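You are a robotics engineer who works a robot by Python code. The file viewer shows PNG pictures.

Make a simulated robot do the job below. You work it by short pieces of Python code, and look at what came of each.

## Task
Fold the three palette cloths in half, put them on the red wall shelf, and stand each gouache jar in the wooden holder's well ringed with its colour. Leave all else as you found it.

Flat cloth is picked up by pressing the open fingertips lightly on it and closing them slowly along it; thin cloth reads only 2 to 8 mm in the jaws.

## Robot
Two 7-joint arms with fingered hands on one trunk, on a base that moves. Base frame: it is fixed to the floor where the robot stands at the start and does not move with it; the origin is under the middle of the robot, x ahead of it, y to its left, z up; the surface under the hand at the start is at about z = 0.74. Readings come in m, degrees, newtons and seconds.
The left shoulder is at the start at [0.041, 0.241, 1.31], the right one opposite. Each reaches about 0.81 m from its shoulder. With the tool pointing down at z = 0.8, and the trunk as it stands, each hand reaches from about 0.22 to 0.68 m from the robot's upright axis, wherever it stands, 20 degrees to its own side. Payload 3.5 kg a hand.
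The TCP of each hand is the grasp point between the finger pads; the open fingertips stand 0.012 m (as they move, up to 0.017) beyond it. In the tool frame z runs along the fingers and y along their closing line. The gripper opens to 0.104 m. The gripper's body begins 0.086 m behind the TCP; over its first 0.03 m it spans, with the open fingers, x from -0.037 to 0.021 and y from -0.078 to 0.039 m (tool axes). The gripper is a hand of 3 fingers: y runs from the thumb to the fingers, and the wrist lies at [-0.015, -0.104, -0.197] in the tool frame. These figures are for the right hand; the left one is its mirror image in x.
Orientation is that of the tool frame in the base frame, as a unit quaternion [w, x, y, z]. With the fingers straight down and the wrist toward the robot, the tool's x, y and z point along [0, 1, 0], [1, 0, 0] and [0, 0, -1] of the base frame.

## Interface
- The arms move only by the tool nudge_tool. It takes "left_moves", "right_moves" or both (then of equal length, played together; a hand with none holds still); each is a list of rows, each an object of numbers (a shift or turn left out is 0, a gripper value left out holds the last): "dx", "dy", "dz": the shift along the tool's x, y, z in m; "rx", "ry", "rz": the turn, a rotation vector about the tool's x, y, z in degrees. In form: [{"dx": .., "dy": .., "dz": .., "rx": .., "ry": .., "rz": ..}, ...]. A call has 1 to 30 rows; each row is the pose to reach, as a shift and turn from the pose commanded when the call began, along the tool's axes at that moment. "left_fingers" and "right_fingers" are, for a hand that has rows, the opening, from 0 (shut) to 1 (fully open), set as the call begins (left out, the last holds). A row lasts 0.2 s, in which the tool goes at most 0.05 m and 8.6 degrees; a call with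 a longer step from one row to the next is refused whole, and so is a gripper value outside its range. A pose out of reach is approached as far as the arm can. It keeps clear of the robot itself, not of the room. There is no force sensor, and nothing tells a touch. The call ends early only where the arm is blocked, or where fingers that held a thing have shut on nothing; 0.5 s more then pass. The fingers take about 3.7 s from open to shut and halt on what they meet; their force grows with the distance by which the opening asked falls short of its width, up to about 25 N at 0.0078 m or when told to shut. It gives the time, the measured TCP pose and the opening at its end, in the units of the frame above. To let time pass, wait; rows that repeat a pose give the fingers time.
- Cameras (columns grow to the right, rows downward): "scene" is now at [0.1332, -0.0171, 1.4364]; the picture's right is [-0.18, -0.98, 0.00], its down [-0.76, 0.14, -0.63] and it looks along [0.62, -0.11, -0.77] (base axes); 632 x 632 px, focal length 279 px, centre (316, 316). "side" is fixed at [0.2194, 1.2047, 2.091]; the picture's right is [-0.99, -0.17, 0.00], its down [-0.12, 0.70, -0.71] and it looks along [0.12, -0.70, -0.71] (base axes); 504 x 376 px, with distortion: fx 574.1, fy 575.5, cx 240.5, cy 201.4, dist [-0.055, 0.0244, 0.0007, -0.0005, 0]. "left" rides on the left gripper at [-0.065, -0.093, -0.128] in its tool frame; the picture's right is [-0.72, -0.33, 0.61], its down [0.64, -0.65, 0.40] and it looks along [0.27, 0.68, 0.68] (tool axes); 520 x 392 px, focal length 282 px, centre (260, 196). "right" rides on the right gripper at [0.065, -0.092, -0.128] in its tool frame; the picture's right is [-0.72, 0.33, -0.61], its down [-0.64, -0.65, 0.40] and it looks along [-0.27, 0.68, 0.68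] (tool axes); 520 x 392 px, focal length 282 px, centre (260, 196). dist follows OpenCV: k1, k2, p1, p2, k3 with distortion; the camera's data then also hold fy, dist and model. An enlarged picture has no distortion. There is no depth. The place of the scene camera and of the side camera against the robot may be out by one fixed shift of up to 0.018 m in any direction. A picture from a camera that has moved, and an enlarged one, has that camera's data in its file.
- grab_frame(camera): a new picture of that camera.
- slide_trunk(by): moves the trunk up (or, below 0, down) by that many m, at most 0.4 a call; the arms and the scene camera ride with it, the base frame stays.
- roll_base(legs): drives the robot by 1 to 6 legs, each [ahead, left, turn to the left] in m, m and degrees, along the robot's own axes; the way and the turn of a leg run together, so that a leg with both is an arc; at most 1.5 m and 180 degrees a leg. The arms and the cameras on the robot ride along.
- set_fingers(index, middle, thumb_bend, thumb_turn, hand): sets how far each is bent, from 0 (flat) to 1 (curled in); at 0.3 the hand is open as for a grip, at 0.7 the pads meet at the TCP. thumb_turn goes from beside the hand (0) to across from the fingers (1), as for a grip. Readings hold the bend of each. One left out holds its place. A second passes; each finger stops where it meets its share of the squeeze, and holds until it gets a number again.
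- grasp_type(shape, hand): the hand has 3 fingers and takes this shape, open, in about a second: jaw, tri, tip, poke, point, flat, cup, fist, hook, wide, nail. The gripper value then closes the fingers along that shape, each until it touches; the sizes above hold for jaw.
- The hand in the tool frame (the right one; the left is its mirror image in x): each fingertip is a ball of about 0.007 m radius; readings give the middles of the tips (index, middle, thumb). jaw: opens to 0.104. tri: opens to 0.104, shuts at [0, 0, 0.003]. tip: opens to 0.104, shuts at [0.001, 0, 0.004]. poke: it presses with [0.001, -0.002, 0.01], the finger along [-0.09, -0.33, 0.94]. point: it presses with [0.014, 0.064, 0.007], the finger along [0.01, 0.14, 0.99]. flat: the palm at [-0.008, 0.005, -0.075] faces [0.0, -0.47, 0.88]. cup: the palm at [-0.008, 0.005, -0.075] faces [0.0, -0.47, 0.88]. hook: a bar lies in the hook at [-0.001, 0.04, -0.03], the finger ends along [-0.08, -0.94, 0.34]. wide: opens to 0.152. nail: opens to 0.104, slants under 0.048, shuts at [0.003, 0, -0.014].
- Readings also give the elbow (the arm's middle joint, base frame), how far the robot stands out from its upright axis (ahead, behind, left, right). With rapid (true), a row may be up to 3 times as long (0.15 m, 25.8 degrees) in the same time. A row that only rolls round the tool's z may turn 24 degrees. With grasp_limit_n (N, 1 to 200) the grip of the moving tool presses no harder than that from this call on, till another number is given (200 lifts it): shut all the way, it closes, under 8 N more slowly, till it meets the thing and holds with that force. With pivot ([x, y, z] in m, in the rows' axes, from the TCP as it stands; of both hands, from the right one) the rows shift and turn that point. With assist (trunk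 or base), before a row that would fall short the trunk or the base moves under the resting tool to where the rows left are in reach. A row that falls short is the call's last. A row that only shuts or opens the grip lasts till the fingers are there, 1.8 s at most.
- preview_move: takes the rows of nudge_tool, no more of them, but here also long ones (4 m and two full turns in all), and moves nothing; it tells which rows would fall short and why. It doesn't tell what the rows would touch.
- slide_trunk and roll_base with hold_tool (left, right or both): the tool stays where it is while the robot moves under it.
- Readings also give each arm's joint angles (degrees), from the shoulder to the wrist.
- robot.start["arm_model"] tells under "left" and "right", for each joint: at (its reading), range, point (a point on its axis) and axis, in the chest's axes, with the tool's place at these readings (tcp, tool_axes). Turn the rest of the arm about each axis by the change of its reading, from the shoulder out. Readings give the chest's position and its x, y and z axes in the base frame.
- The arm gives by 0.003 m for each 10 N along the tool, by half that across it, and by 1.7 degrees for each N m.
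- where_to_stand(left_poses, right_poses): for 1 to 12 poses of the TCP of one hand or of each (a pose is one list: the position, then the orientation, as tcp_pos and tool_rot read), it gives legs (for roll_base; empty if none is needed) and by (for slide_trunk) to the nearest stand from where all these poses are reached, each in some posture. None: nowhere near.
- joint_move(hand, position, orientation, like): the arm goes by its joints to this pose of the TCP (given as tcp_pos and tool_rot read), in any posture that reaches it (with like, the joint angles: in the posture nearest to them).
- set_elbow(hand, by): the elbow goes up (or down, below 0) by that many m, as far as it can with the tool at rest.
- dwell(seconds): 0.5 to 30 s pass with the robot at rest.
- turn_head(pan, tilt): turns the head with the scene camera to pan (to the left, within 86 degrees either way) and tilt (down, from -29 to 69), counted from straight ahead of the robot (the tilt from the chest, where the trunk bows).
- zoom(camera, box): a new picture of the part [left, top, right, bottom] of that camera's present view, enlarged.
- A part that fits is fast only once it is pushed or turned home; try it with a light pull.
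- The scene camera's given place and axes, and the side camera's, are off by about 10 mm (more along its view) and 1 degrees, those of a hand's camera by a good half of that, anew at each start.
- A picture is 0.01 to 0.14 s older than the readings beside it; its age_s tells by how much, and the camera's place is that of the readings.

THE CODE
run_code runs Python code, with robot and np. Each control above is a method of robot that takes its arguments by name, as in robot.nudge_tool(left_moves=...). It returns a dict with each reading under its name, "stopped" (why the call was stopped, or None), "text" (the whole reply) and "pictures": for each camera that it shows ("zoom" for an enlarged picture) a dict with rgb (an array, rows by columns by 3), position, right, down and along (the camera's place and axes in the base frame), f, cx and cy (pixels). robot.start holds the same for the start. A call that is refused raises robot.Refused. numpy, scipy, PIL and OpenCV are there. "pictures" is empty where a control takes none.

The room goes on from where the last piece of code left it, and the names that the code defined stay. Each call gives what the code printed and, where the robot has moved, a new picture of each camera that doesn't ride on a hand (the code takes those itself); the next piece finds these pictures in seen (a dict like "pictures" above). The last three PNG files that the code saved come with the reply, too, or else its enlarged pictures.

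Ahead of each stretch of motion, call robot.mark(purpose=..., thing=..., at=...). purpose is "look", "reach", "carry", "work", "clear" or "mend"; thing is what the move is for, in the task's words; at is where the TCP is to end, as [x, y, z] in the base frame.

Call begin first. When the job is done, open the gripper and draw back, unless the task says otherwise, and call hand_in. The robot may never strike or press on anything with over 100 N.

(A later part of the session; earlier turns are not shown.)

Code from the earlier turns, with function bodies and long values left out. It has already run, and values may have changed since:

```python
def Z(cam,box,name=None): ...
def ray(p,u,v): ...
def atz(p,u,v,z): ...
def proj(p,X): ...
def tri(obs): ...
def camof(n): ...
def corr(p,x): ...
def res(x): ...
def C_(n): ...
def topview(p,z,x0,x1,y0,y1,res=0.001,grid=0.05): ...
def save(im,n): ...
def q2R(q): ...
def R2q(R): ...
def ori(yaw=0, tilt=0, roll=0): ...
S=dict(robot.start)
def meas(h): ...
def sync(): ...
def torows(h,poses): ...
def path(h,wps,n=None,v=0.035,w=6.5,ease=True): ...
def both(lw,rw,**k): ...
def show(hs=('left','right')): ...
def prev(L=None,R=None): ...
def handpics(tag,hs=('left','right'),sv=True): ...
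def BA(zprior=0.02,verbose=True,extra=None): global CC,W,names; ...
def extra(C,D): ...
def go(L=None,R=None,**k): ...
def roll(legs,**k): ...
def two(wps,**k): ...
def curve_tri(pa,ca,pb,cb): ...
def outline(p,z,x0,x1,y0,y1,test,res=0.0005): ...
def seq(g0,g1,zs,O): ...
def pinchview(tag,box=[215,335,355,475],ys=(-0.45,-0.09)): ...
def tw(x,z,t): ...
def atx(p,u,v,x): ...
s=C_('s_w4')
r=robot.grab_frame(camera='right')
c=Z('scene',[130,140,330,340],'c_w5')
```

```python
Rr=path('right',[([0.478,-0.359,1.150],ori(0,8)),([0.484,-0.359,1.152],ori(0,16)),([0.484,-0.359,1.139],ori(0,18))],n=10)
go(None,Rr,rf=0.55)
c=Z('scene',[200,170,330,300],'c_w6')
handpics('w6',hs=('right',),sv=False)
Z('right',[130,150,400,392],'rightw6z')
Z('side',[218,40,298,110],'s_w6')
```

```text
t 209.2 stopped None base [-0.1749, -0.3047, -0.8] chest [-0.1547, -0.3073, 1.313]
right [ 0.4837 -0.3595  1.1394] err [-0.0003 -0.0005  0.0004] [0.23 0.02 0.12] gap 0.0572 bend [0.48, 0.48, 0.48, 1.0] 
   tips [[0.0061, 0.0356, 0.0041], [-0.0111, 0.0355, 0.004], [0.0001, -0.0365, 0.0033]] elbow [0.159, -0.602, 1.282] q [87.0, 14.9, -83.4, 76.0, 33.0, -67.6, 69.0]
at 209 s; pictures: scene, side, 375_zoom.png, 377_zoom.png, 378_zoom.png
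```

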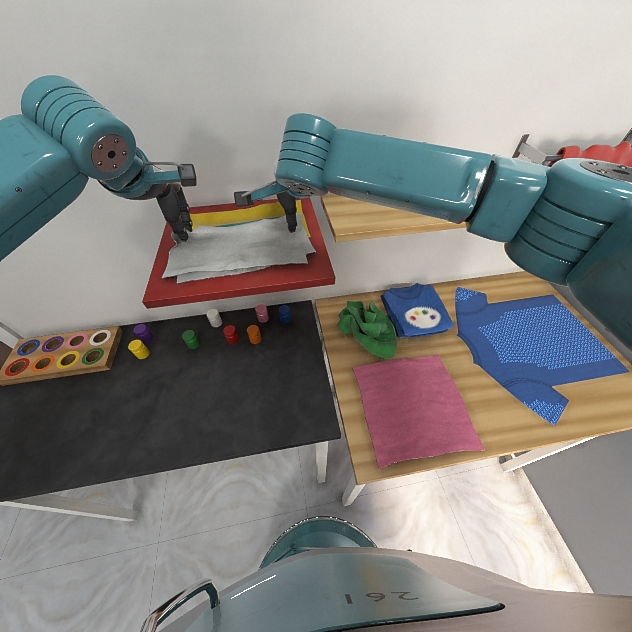

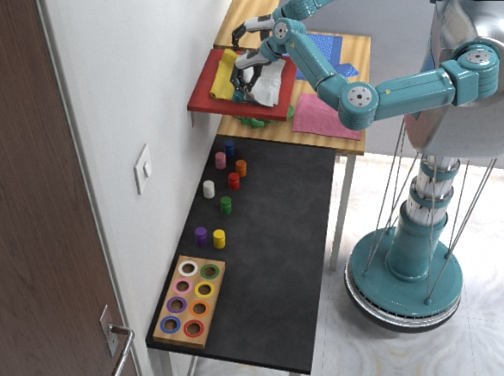

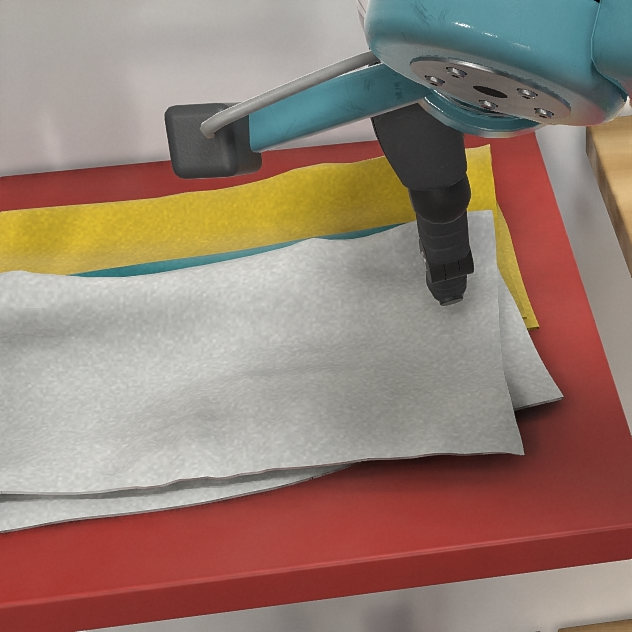

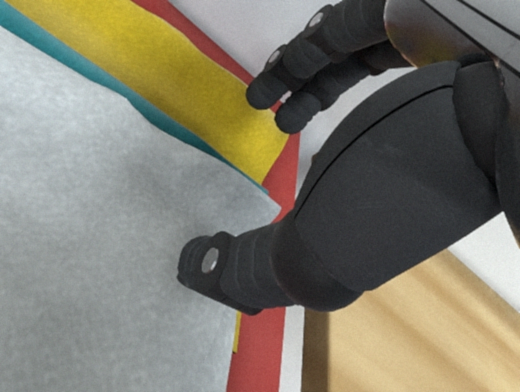

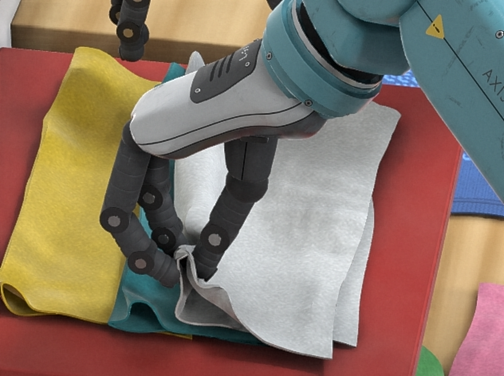

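```python
Rr=path('right',[([0.487,-0.359,1.137],ori(0,18)),([0.510,-0.360,1.137],ori(0,18))],n=7)
go(None,Rr)
c=Z('scene',[130,140,330,340],'c_w7')
Z('side',[198,35,298,125],'s_w7')
```

```text
t 210.8 stopped None base [-0.1749, -0.3047, -0.8] chest [-0.1547, -0.3073, 1.313]
right [ 0.5096 -0.3608  1.1364] err [-0.0004 -0.0008 -0.0006] [0.23 0.02 0.12] gap 0.0572 bend [0.48, 0.48, 0.48, 1.0] 
   tips [[0.0061, 0.0356, 0.0041], [-0.0111, 0.0355, 0.004], [0.0001, -0.0365, 0.0033]] elbow [0.161, -0.584, 1.282] q [86.9, 11.5, -82.7, 66.4, 34.1, -62.7, 64.7]
at 211 s; pictures: scene, side, 381_zoom.png, 382_zoom.png
```

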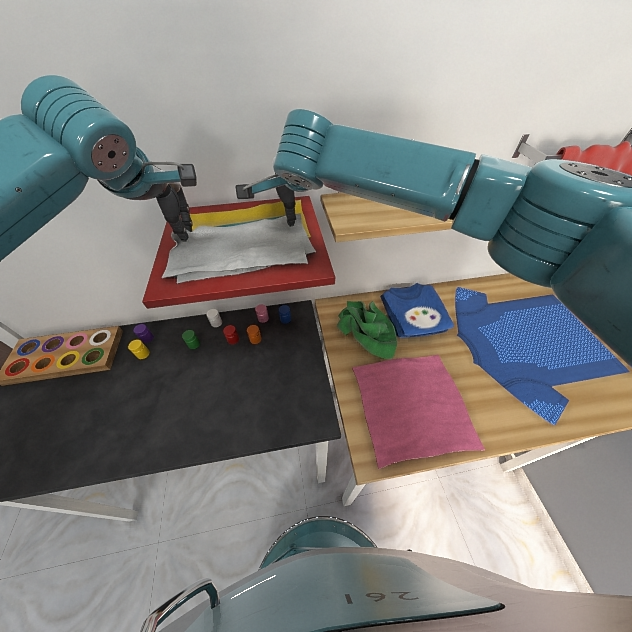

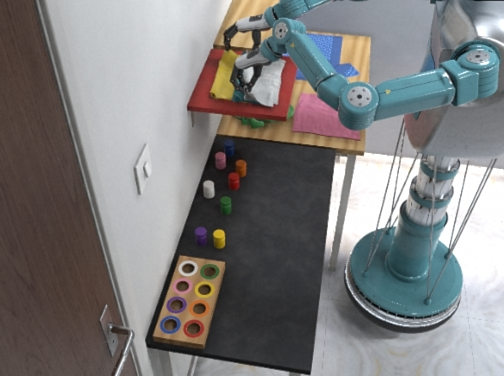

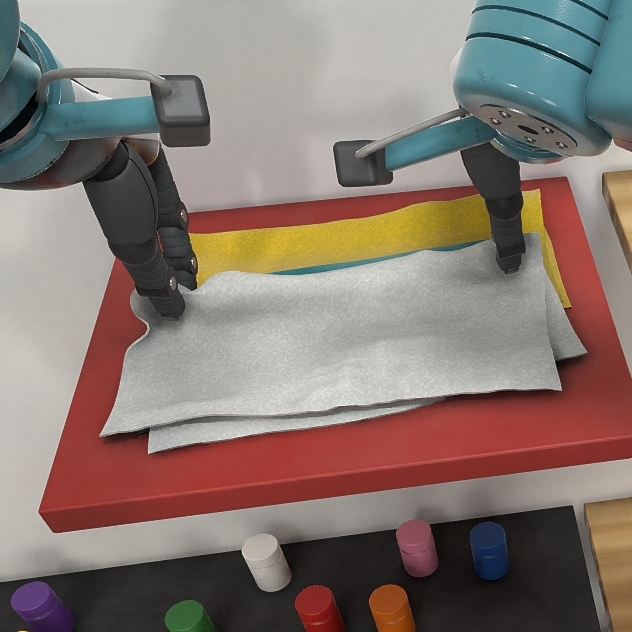

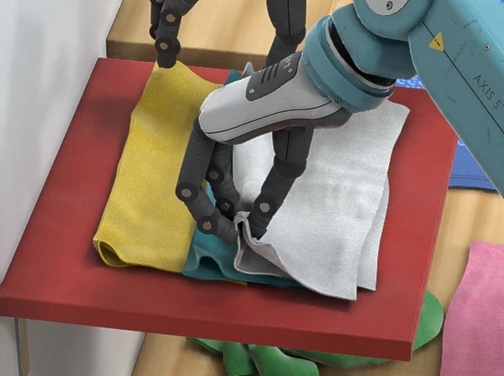

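```python
Rr=path('right',[([0.498,-0.360,1.146],ori(0,18)),([0.484,-0.360,1.143],ori(0,18)),([0.483,-0.360,1.131],ori(0,18))],n=7)
go(None,Rr)
```

```text
t 212.5 stopped None base [-0.1749, -0.3047, -0.8] chest [-0.1544, -0.3073, 1.3116]
right [ 0.4828 -0.3604  1.131 ] err [-0.0002 -0.0004  0.    ] [ 0.25  0.02 -0.04] gap 0.0572 bend [0.48, 0.48, 0.48, 1.0] 
   tips [[0.0061, 0.0356, 0.0041], [-0.0111, 0.0355, 0.004], [0.0001, -0.0365, 0.0033]] elbow [0.159, -0.603, 1.279] q [86.8, 15.2, -84.5, 76.4, 32.7, -67.1, 70.1]
at 213 s; pictures: scene, side
```

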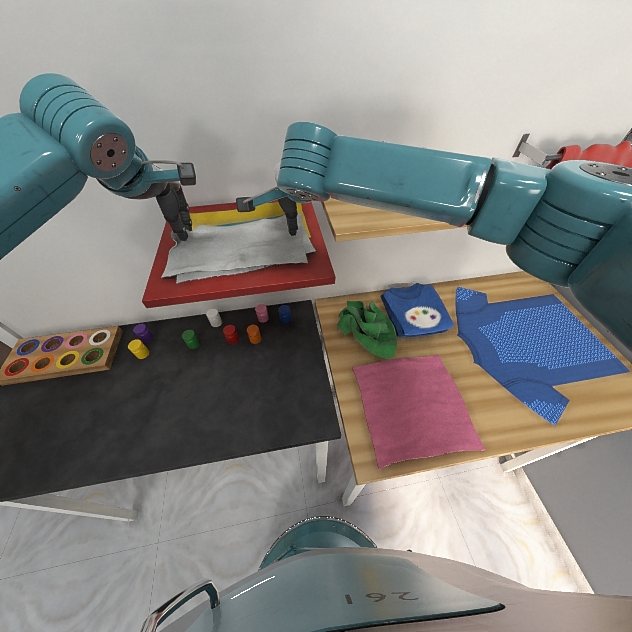

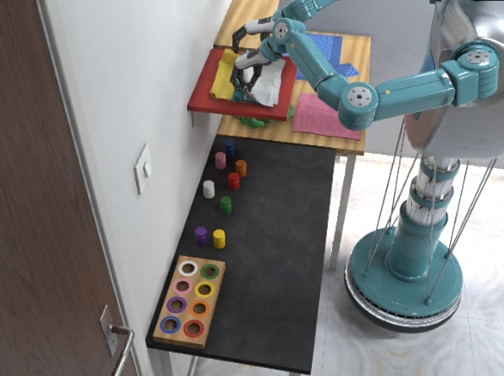

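```python
c=Z('scene',[200,170,330,300],'c_w8a')
Rr=path('right',[([0.495,-0.360,1.1305],ori(0,18))],n=4)
go(None,Rr)
c=Z('scene',[200,170,330,300],'c_w8')
Z('side',[198,35,298,125],'s_w8')
```

```text
t 213.7 stopped None base [-0.1749, -0.3047, -0.8] chest [-0.1545, -0.3073, 1.3117]
right [ 0.4949 -0.3607  1.1307] err [-0.0001 -0.0007  0.0002] [0.15 0.1  0.11] gap 0.0576 bend [0.48, 0.48, 0.48, 1.0] 
   tips [[0.0061, 0.0356, 0.0041], [-0.0111, 0.0355, 0.004], [0.0001, -0.0365, 0.0033]] elbow [0.16, -0.595, 1.279] q [86.9, 13.6, -84.2, 72.0, 33.4, -64.9, 68.1]
at 214 s; pictures: scene, side, 386_zoom.png, 388_zoom.png, 389_zoom.png
```

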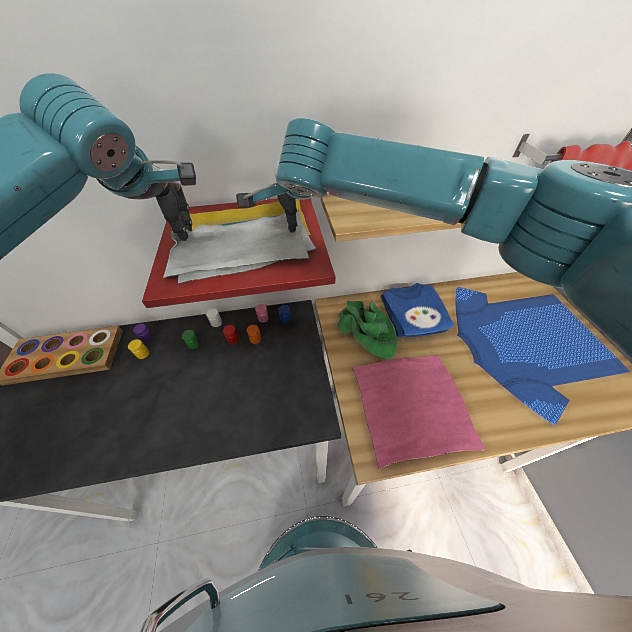

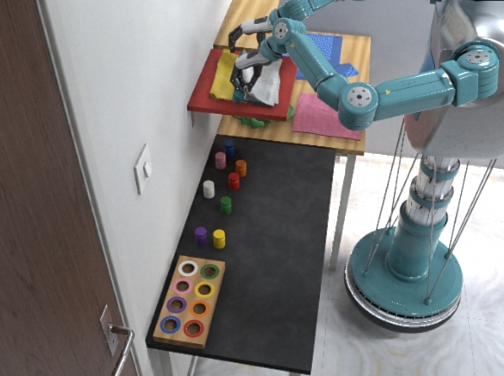

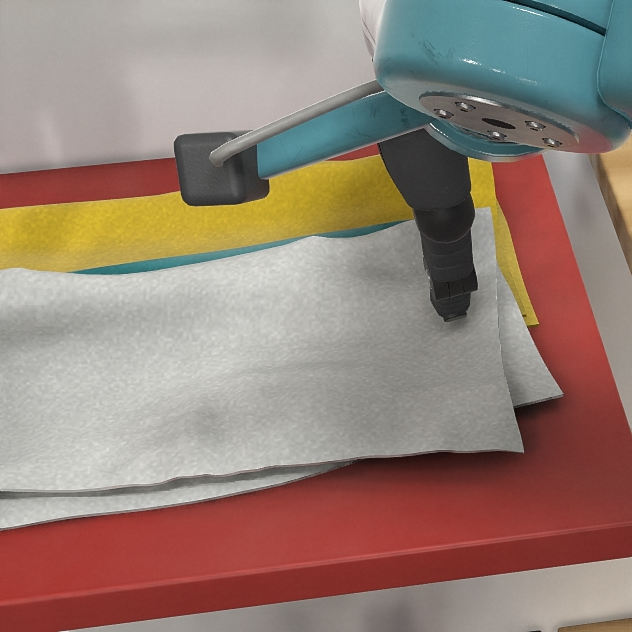

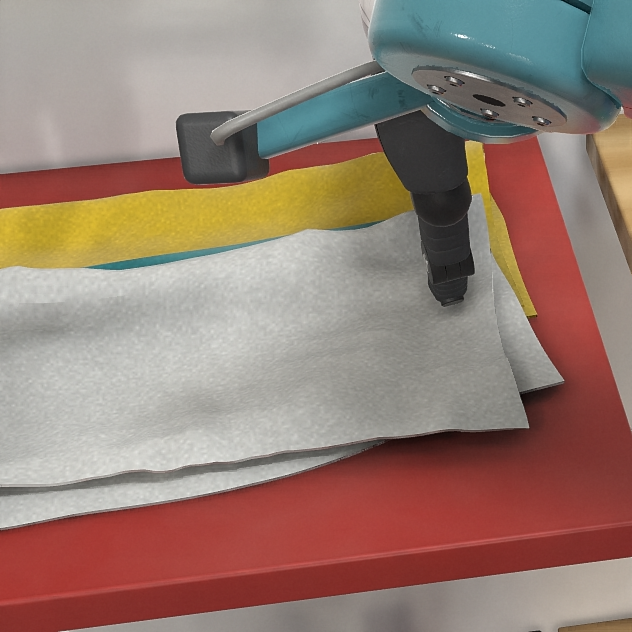

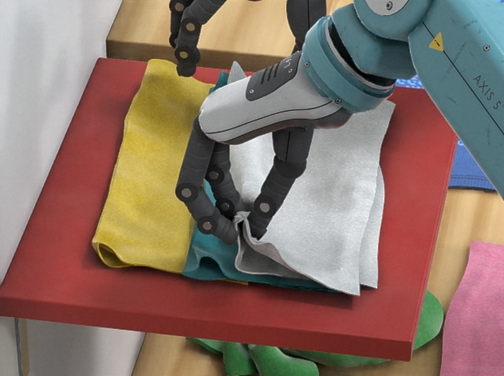

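```python
Rr=path('right',[([0.4955,-0.360,1.133],ori(0,18)),([0.509,-0.360,1.133],ori(0,18))],n=5)
go(None,Rr)
c=Z('scene',[200,170,330,300],'c_w9')
Z('side',[198,35,298,125],'s_w9')
```

```text
t 215.1 stopped None base [-0.1749, -0.3047, -0.8] chest [-0.1545, -0.3073, 1.3117]
right [ 0.5091 -0.3608  1.1331] err [ 0.0001 -0.0008  0.0001] [ 0.25  0.02 -0.04] gap 0.0576 bend [0.48, 0.48, 0.48, 1.0] 
   tips [[0.0061, 0.0356, 0.0041], [-0.0111, 0.0355, 0.004], [0.0001, -0.0365, 0.0033]] elbow [0.162, -0.585, 1.281] q [87.1, 11.6, -83.6, 66.7, 34.3, -62.5, 65.5]
at 215 s; pictures: scene, side, 392_zoom.png, 393_zoom.png
```

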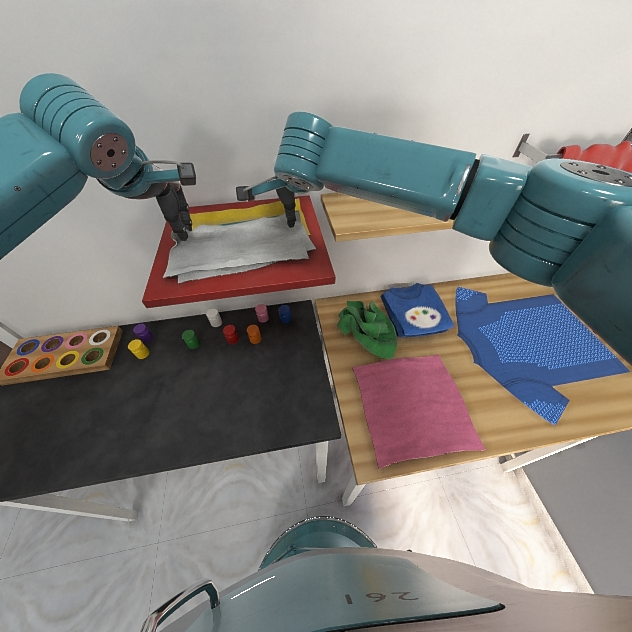

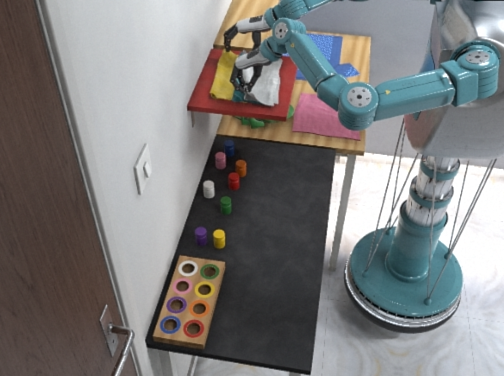

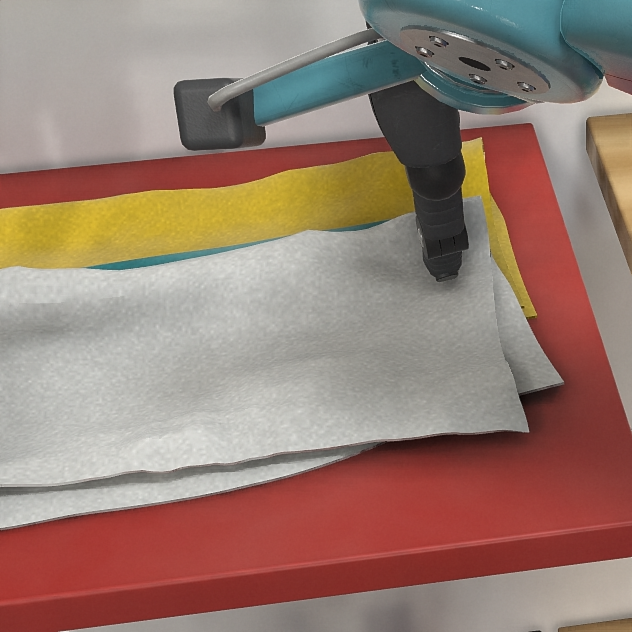

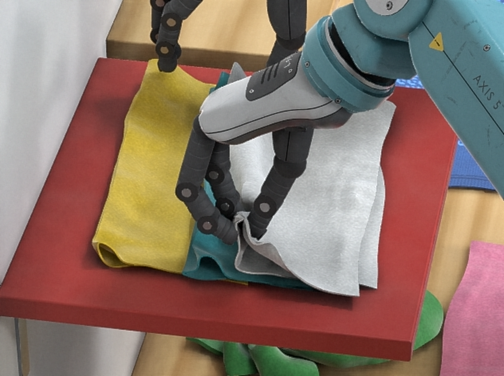

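```python
c=C_('c_w9'); s=C_('s_w9')
print('nr',tri([(c,529,432),(s,395,102)]))
for z in (1.104,1.108,1.112): print('fr',z,np.round(atz(c,564,383,z),4),'nr',np.round(atz(c,529,432,z),4))
handpics('w9',hs=('right',))
Z('scene',[270,205,330,265],'c_w9z')
save(topview(C_('c_w9'),1.108,0.34,0.54,-0.43,-0.30,0.00025,0.02),'top_s')
```

```text
nr (array([ 0.3733, -0.3803,  1.1098]), [0.0017, 0.0017])
fr 1.104 [ 0.4047 -0.3987  1.104 ] nr [ 0.378  -0.3804  1.104 ]
fr 1.108 [ 0.3994 -0.3978  1.108 ] nr [ 0.3731 -0.3797  1.108 ]
fr 1.112 [ 0.3942 -0.3969  1.112 ] nr [ 0.3681 -0.379   1.112 ]
at 215 s; pictures: rightw9.png, top_s.png
```

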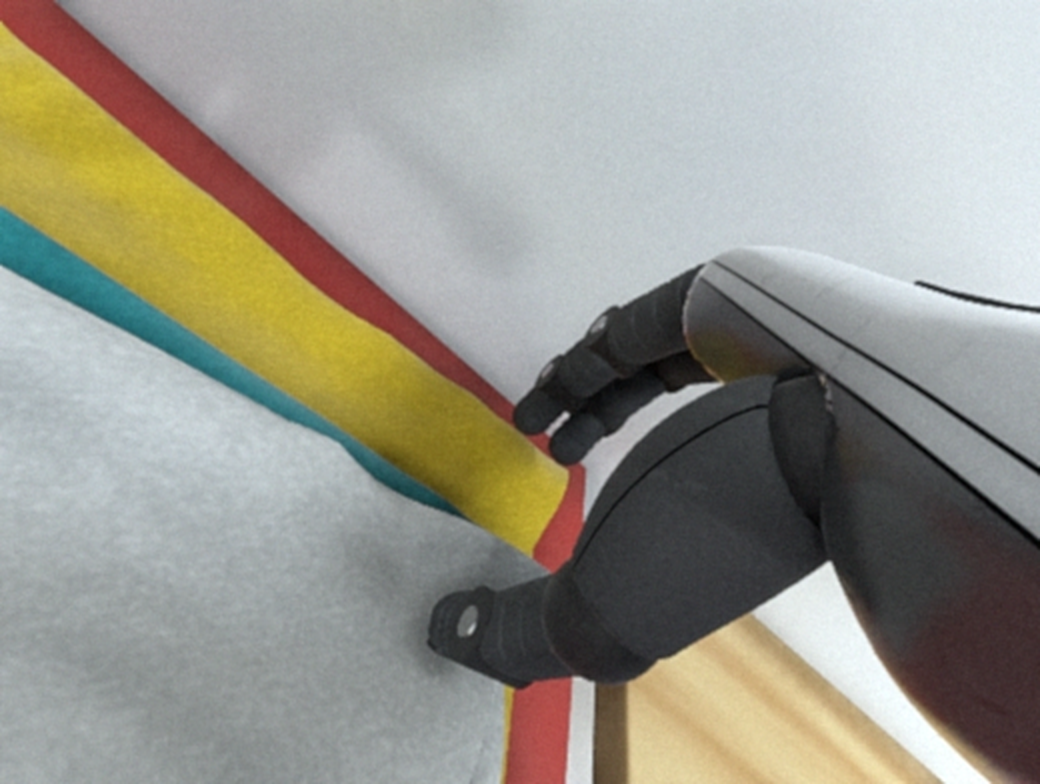

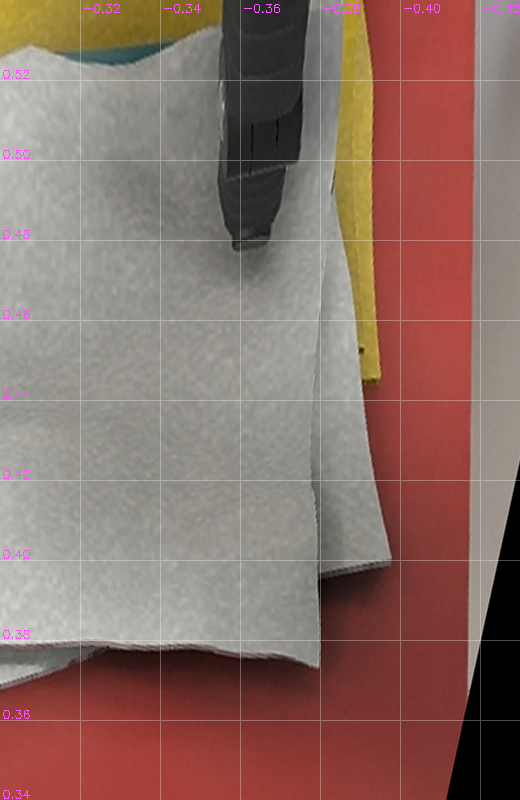

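```python
def pose_tips(th,fi,gap):
    th=np.array(th);fi=np.array(fi); d=fi-th
    yaw=np.degrees(np.arctan2(d[1],d[0])); tilt=np.degrees(np.arctan2(d[2]+0.0008,np.hypot(d[0],d[1])))
    R_=ori(yaw,tilt); 
    return th-R_.apply([0,-(0.008+gap/2),0.0033]),R_,yaw,tilt
pa,Ra,ya,ta=pose_tips([0.408,-0.3875,1.1097],[0.455,-0.361,1.1167],0.039)
pb,Rb,yb,tb=pose_tips([0.408,-0.3875,1.1097],[0.479,-0.370,1.1167],0.058)
print(pa,ya,ta,pb,yb,tb, Ra.apply([0,1,0]))
Rr=path('right',[([0.497,-0.362,1.152],ori(4,16)),(pa+[0.008,0,0.03],ori(ya-3,ta+1)),(pa+[0,0,0.012],Ra),(pa,Ra)],n=12)
prev(None,Rr)
go(None,Rr,rf=0.375)
Z('scene',[235,185,335,285],'c_w10')
```

```text
[ 0.4313 -0.3744  1.1169] 29.415598833095558 8.225820068925952 [ 0.4434 -0.3788  1.1169] 13.846208411826542 6.088536982903521 [0.8621 0.4861 0.1431]
every row is in reach
right fingertips at the last pose, as now bent (base frame): [[0.46, -0.352, 1.118], [0.468, -0.367, 1.118], [0.399, -0.393, 1.109]]
t 217.9 stopped None base [-0.1749, -0.3047, -0.8] chest [-0.1549, -0.3073, 1.3125]
right [ 0.4309 -0.3752  1.1183] err [-0.0004 -0.0008  0.0014] [ 0.23 -0.09 -0.25] gap 0.0382 bend [0.55, 0.55, 0.56, 1.0] 
   tips [[0.0058, 0.0267, 0.0043], [-0.0109, 0.0262, 0.0039], [0.0005, -0.0273, 0.0025]] elbow [0.14, -0.664, 1.278] q [85.6, 27.1, -80.7, 83.6, 60.4, -54.5, 32.0]
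at 218 s; pictures: scene, side, 399_zoom.png
```

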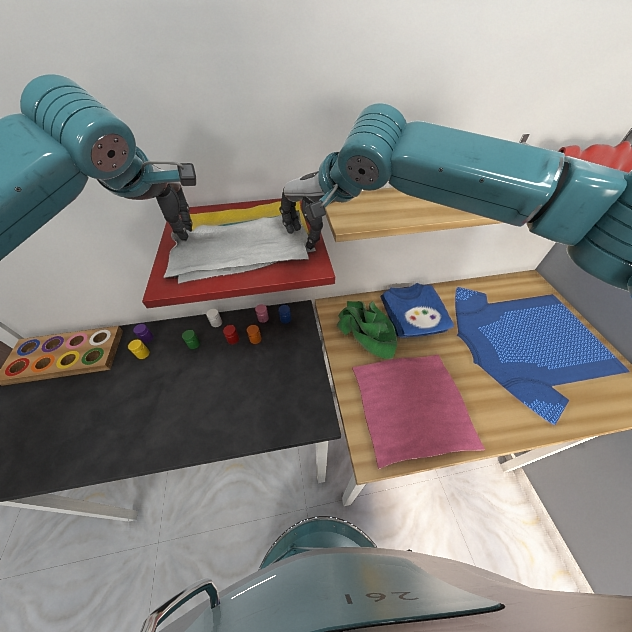

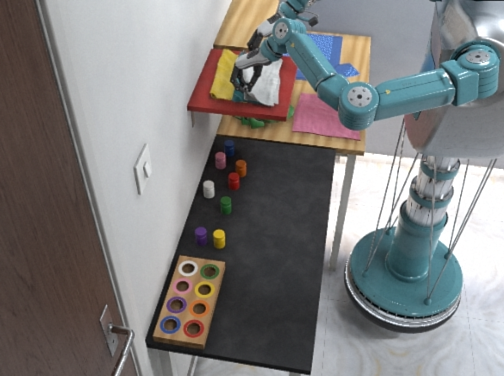

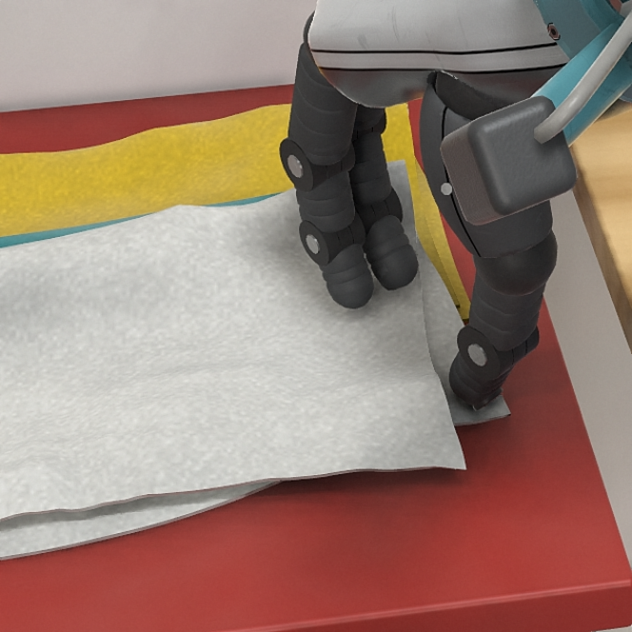

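```python
pa2,Ra2,_,_=pose_tips([0.408,-0.3875,1.1097],[0.455,-0.361,1.1150],0.039)
pb,Rb,yb,tb=pose_tips([0.408,-0.3875,1.1097],[0.479,-0.370,1.1150],0.058)
go(None,path('right',[(pa2,Ra2)],n=1),quiet=True)
go(None,path('right',[(pb,Rb)],n=4,ease=False),rf=0.558)
Z('scene',[235,185,335,285],'c_w11')
Z('side',[198,35,298,125],'s_w11')
```

```text
t 220.0 stopped None base [-0.1749, -0.3047, -0.8] chest [-0.1544, -0.3074, 1.3114]
right [ 0.4432 -0.3796  1.1168] err [-0.0003 -0.0009  0.0007] [ 0.26 -0.1  -0.26] gap 0.0452 bend [0.56, 0.53, 0.54, 1.0] 
   tips [[0.0061, 0.0258, 0.0032], [-0.0114, 0.0299, 0.0028], [0.001, -0.0271, 0.0016]] elbow [0.151, -0.638, 1.2881] q [88.3, 22.0, -83.2, 79.3, 54.4, -63.8, 48.8]
at 220 s; pictures: scene, side, 403_zoom.png, 404_zoom.png
```

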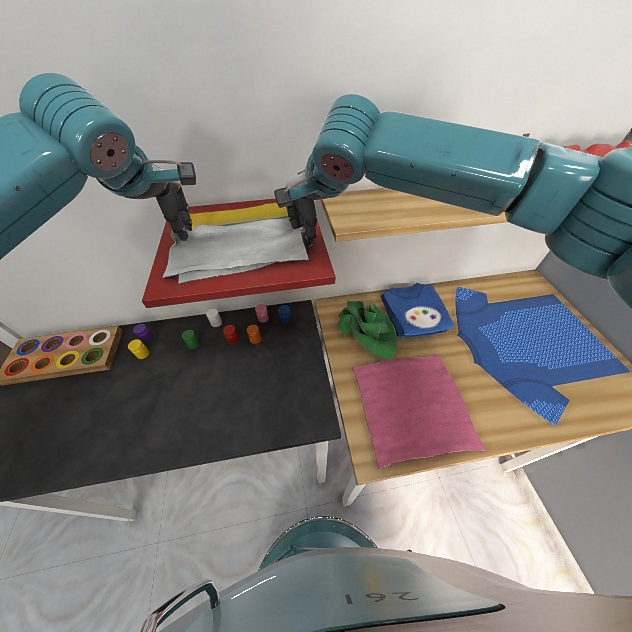

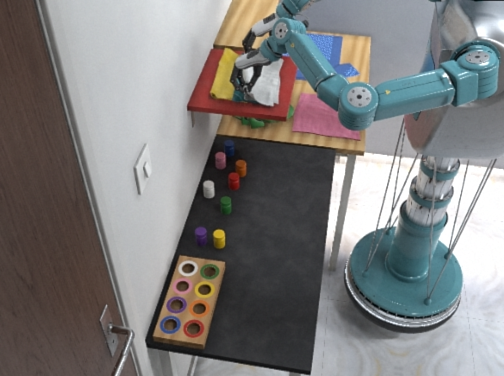

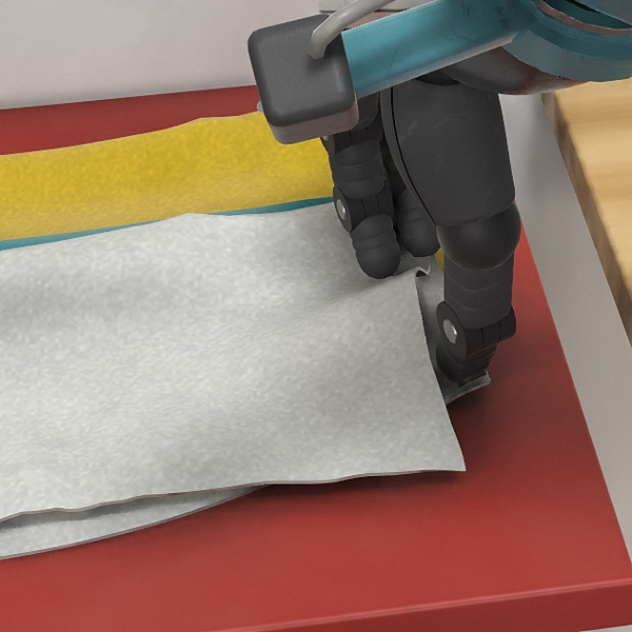

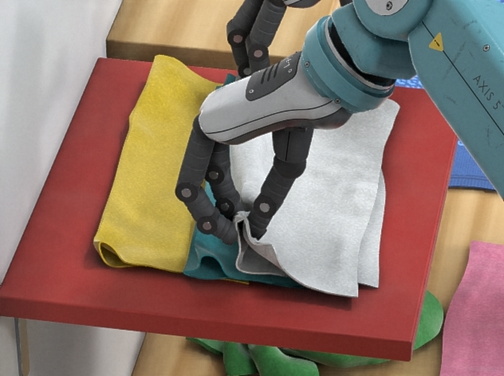

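```python
r=robot.preview_move(right_moves=[{'dz':0.0}]); print(r['text'])
handpics('w11',hs=('right','left'))
save(topview(C_('c_w11'),1.108,0.34,0.54,-0.43,-0.30,0.00025,0.02),'top_s')
```

```text
every row is in reach
right fingertips at the last pose, as now bent (base frame): [[0.466, -0.367, 1.114], [0.473, -0.383, 1.115], [0.418, -0.384, 1.112]]
at 220 s; pictures: scene, side, rightw11.png, leftw11.png, top_s.png
```

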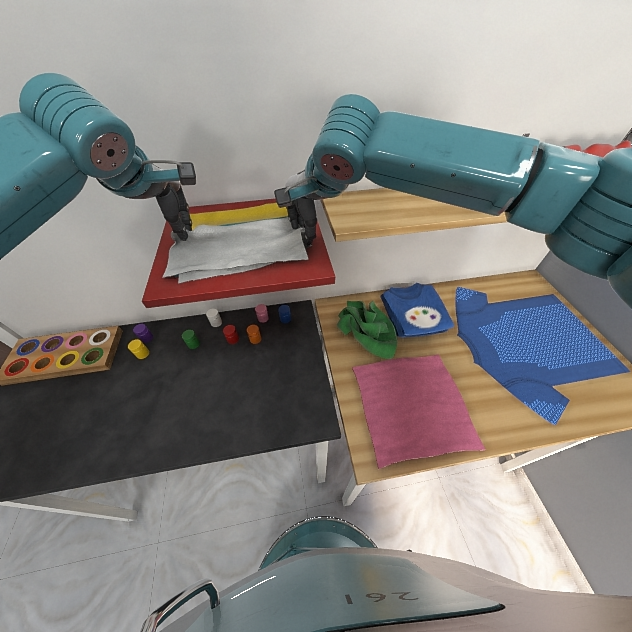

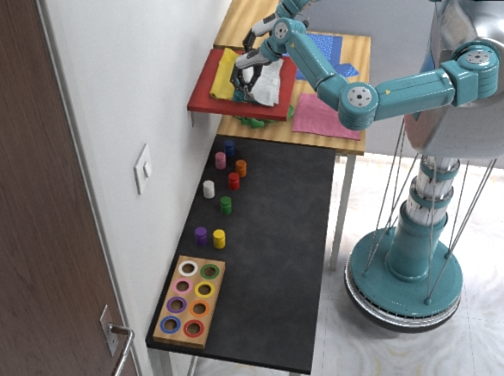

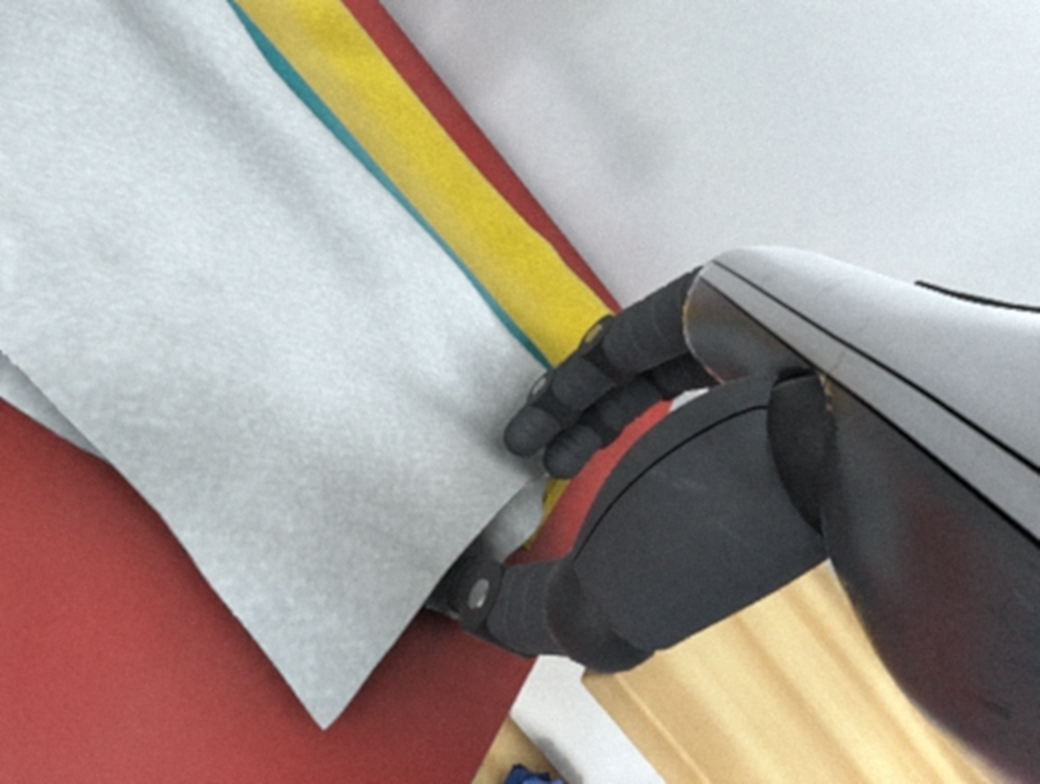

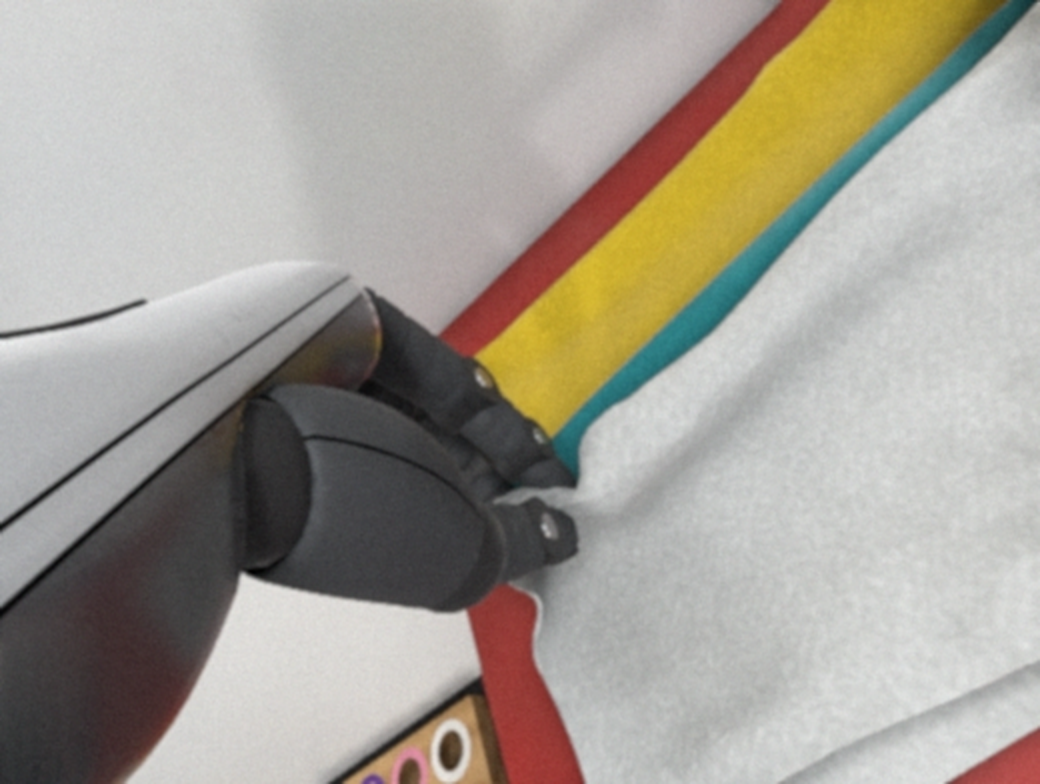

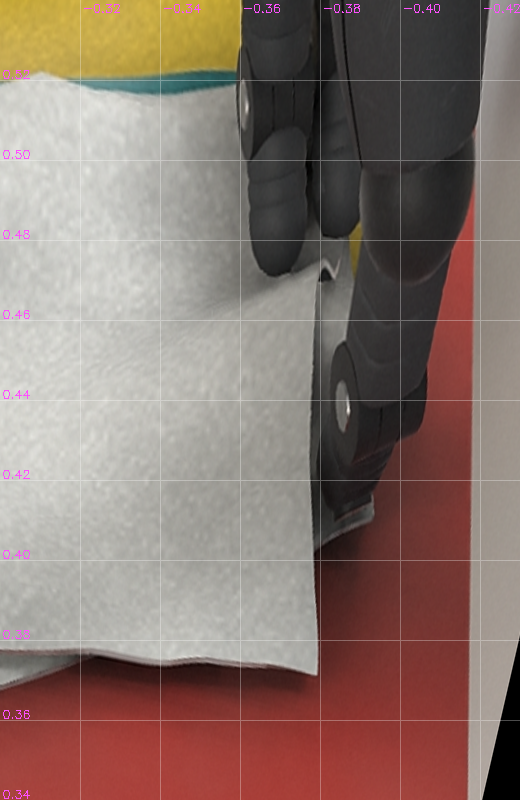

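```python
robot.mark(purpose='mend',thing='white palette cloth (lower corner)',at=[0.41,-0.379,1.123])
def pose_th(th,yaw,tilt,gap):
    R_=ori(yaw,tilt); return (np.array(th)-R_.apply([0,-(0.008+gap/2),0.0033]),R_)
g=0.04
Rr=path('right',[pose_th([0.417,-0.385,1.1095],14,18,g),pose_th([0.384,-0.386,1.1085],12,18,g)],n=9)
go(None,Rr,rf=g/0.104)
Z('scene',[235,185,335,285],'c_w12')
Z('side',[198,35,298,125],'s_w12')
```

```text
t 222.5 stopped None base [-0.1749, -0.3047, -0.8] chest [-0.1548, -0.3072, 1.3125]
right [ 0.4086 -0.3815  1.1226] err [-0.0005 -0.0008  0.0023] [ 0.09 -0.31  0.09] gap 0.0396 bend [0.55, 0.55, 0.55, 1.0] 
   tips [[0.0052, 0.0273, 0.0039], [-0.0109, 0.0276, 0.0043], [0.0001, -0.0264, 0.003]] elbow [0.131, -0.681, 1.268] q [83.6, 30.7, -84.0, 101.8, 32.3, -65.6, 67.9]
at 222 s; pictures: scene, side, 411_zoom.png, 412_zoom.png
```

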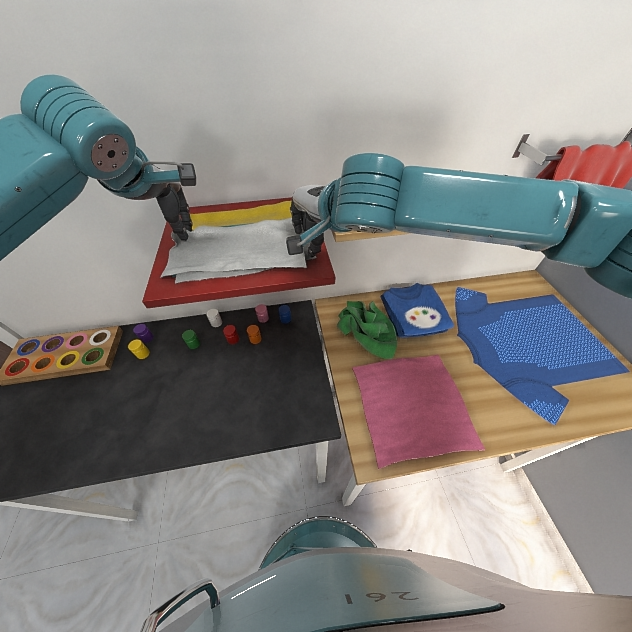

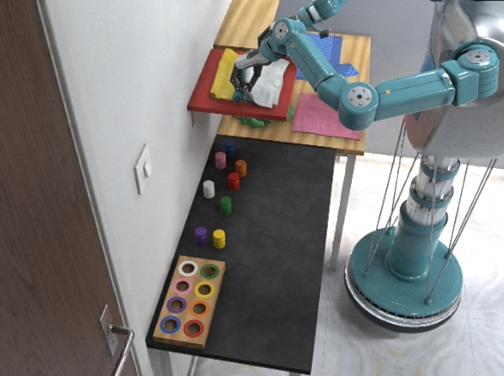

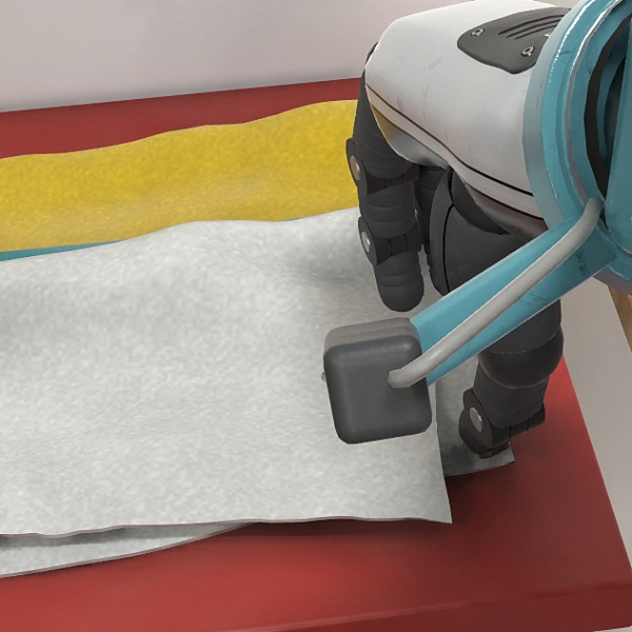

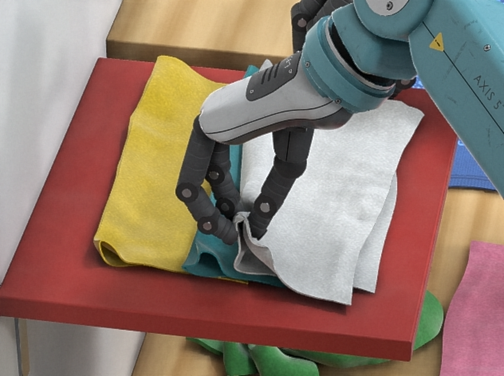

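```python
c=C_('c_w12'); s=C_('s_w12')
print('nr',tri([(c,452,522),(s,424,111)]))
for z in (1.104,1.108,1.112): print('fr',z,np.round(atz(c,514,461,z),4),'nr',np.round(atz(c,452,522,z),4), 'cross',np.round(atz(c,250,523,z),4),np.round(atz(c,445,476,z),4))
print('thumb px',proj(c,[0.384,-0.3868,1.1116]))
```

```text
nr (array([ 0.3505, -0.3722,  1.1099]), [0.0012, 0.0012])
fr 1.104 [ 0.3786 -0.3945  1.104 ] nr [ 0.3556 -0.3725  1.104 ] cross [ 0.3664 -0.3166  1.104 ] [ 0.3759 -0.3737  1.104 ]
fr 1.108 [ 0.3737 -0.3936  1.108 ] nr [ 0.351  -0.3719  1.108 ] cross [ 0.3616 -0.3167  1.108 ] [ 0.371  -0.3731  1.108 ]
fr 1.112 [ 0.3688 -0.3927  1.112 ] nr [ 0.3464 -0.3713  1.112 ] cross [ 0.3569 -0.3168  1.112 ] [ 0.3661 -0.3725  1.112 ]
thumb px [484.1835 431.6664]
at 222 s; pictures: none, as the robot has not moved
```

```python
robot.mark(purpose='work',thing='white palette cloth (line up its top corner)',at=[0.398,-0.372,1.121])
g=0.04
Rr=path('right',[pose_th([0.382,-0.386,1.128],10,20,g),pose_th([0.360,-0.364,1.128],4,22,g),pose_th([0.3565,-0.362,1.1087],2,22,g)],n=8)
go(None,Rr)
Z('scene',[235,185,335,285],'c_w13')
Rr=path('right',[pose_th([0.3725,-0.375,1.1095],2,22,g)],n=5)
Lr=path('left',[([0.449,-0.167,1.137],ori(0,1))],n=5)
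go(Lr,Rr)
Z('scene',[235,185,335,285],'c_w14')
Z('side',[198,35,298,125],'s_w14')
```

```text
t 224.5 stopped None base [-0.175, -0.3047, -0.8] chest [-0.1549, -0.3073, 1.3114]
right [ 0.3806 -0.3618  1.1234] err [-0.0006 -0.0007  0.0012] [ 0.11 -0.01  0.  ] gap 0.0408 bend [0.55, 0.55, 0.55, 1.0] 
   tips [[0.0052, 0.0273, 0.0039], [-0.0109, 0.0276, 0.0043], [0.0002, -0.0277, 0.0029]] elbow [0.141, -0.654, 1.258] q [82.4, 25.2, -85.6, 108.0, 22.2, -82.3, 82.3]
t 226.8 stopped None base [-0.1749, -0.3047, -0.8] chest [-0.1547, -0.3072, 1.3114]
left [ 0.4487 -0.1677  1.1368] err [-0.0003 -0.0007 -0.0002] [ 0.16 -0.3   0.  ] gap 0.0032 bend [0.67, 0.66, 0.7, 1.0] 
   tips [[-0.0072, 0.0098, 0.004], [0.0112, 0.0142, 0.0016], [0.0002, -0.003, 0.0028]] elbow [0.148, 0.036, 1.257] q [79.9, 25.5, -64.1, 80.6, 45.0, -81.9, 48.1]
right [ 0.3971 -0.3742  1.1237] err [-0.0001 -0.0001  0.0007] [ 0.11 -0.01  0.  ] gap 0.04 bend [0.55, 0.55, 0.55, 1.0] 
   tips [[0.0052, 0.0273, 0.0039], [-0.0109, 0.0276, 0.0043], [0.0002, -0.0277, 0.0029]] elbow [0.139, -0.661, 1.259] q [82.4, 26.6, -84.9, 105.4, 22.9, -78.8, 80.1]
at 227 s; pictures: scene, side, 415_zoom.png, 417_zoom.png, 418_zoom.png
```

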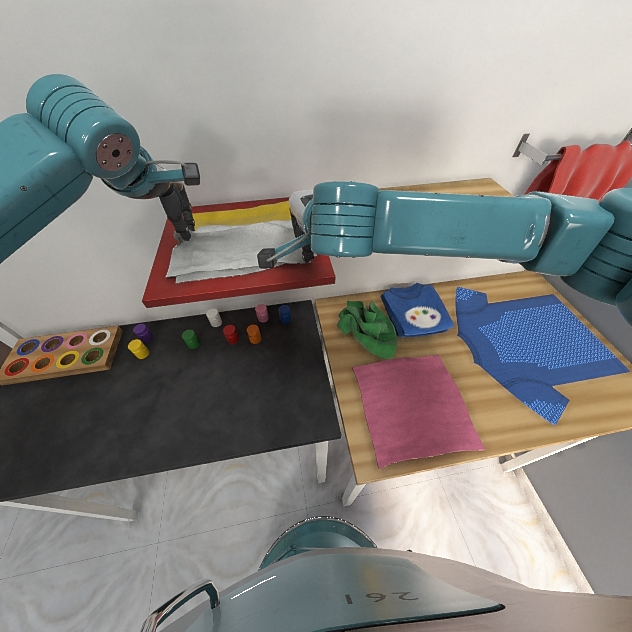

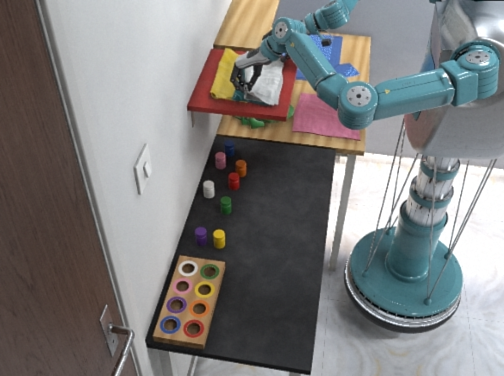

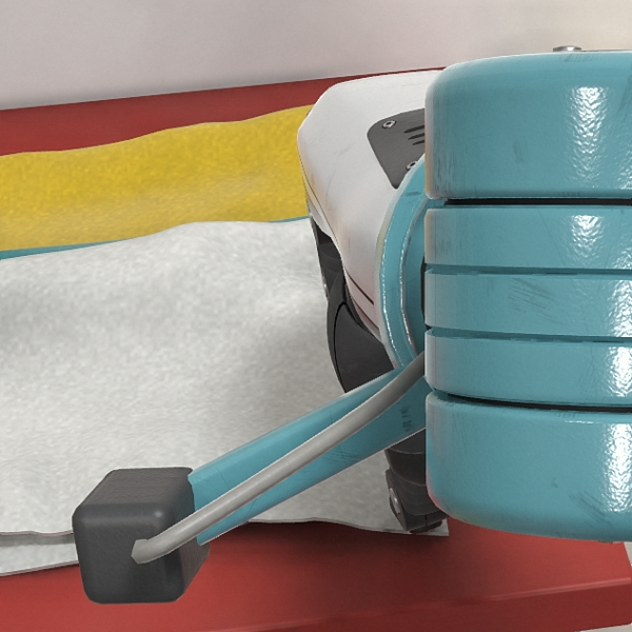

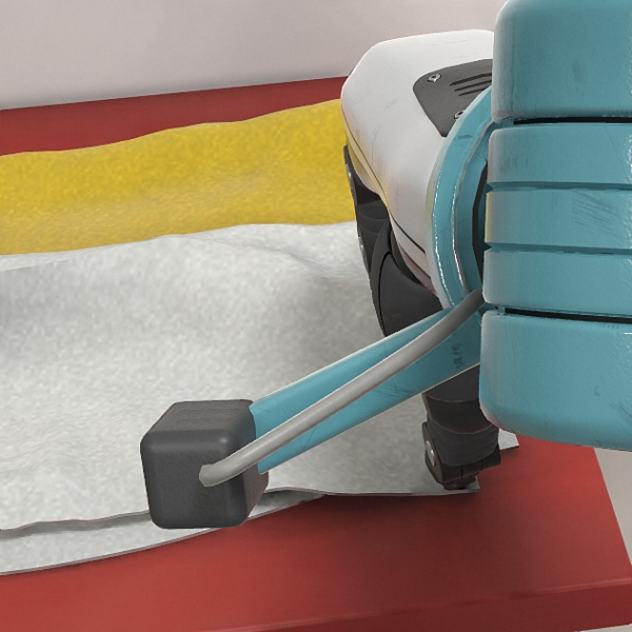

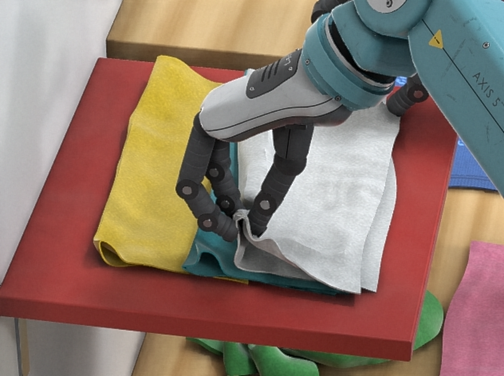

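```python
handpics('w14',hs=('right','left'))
```

```text
at 227 s; pictures: rightw14.png, leftw14.png
```

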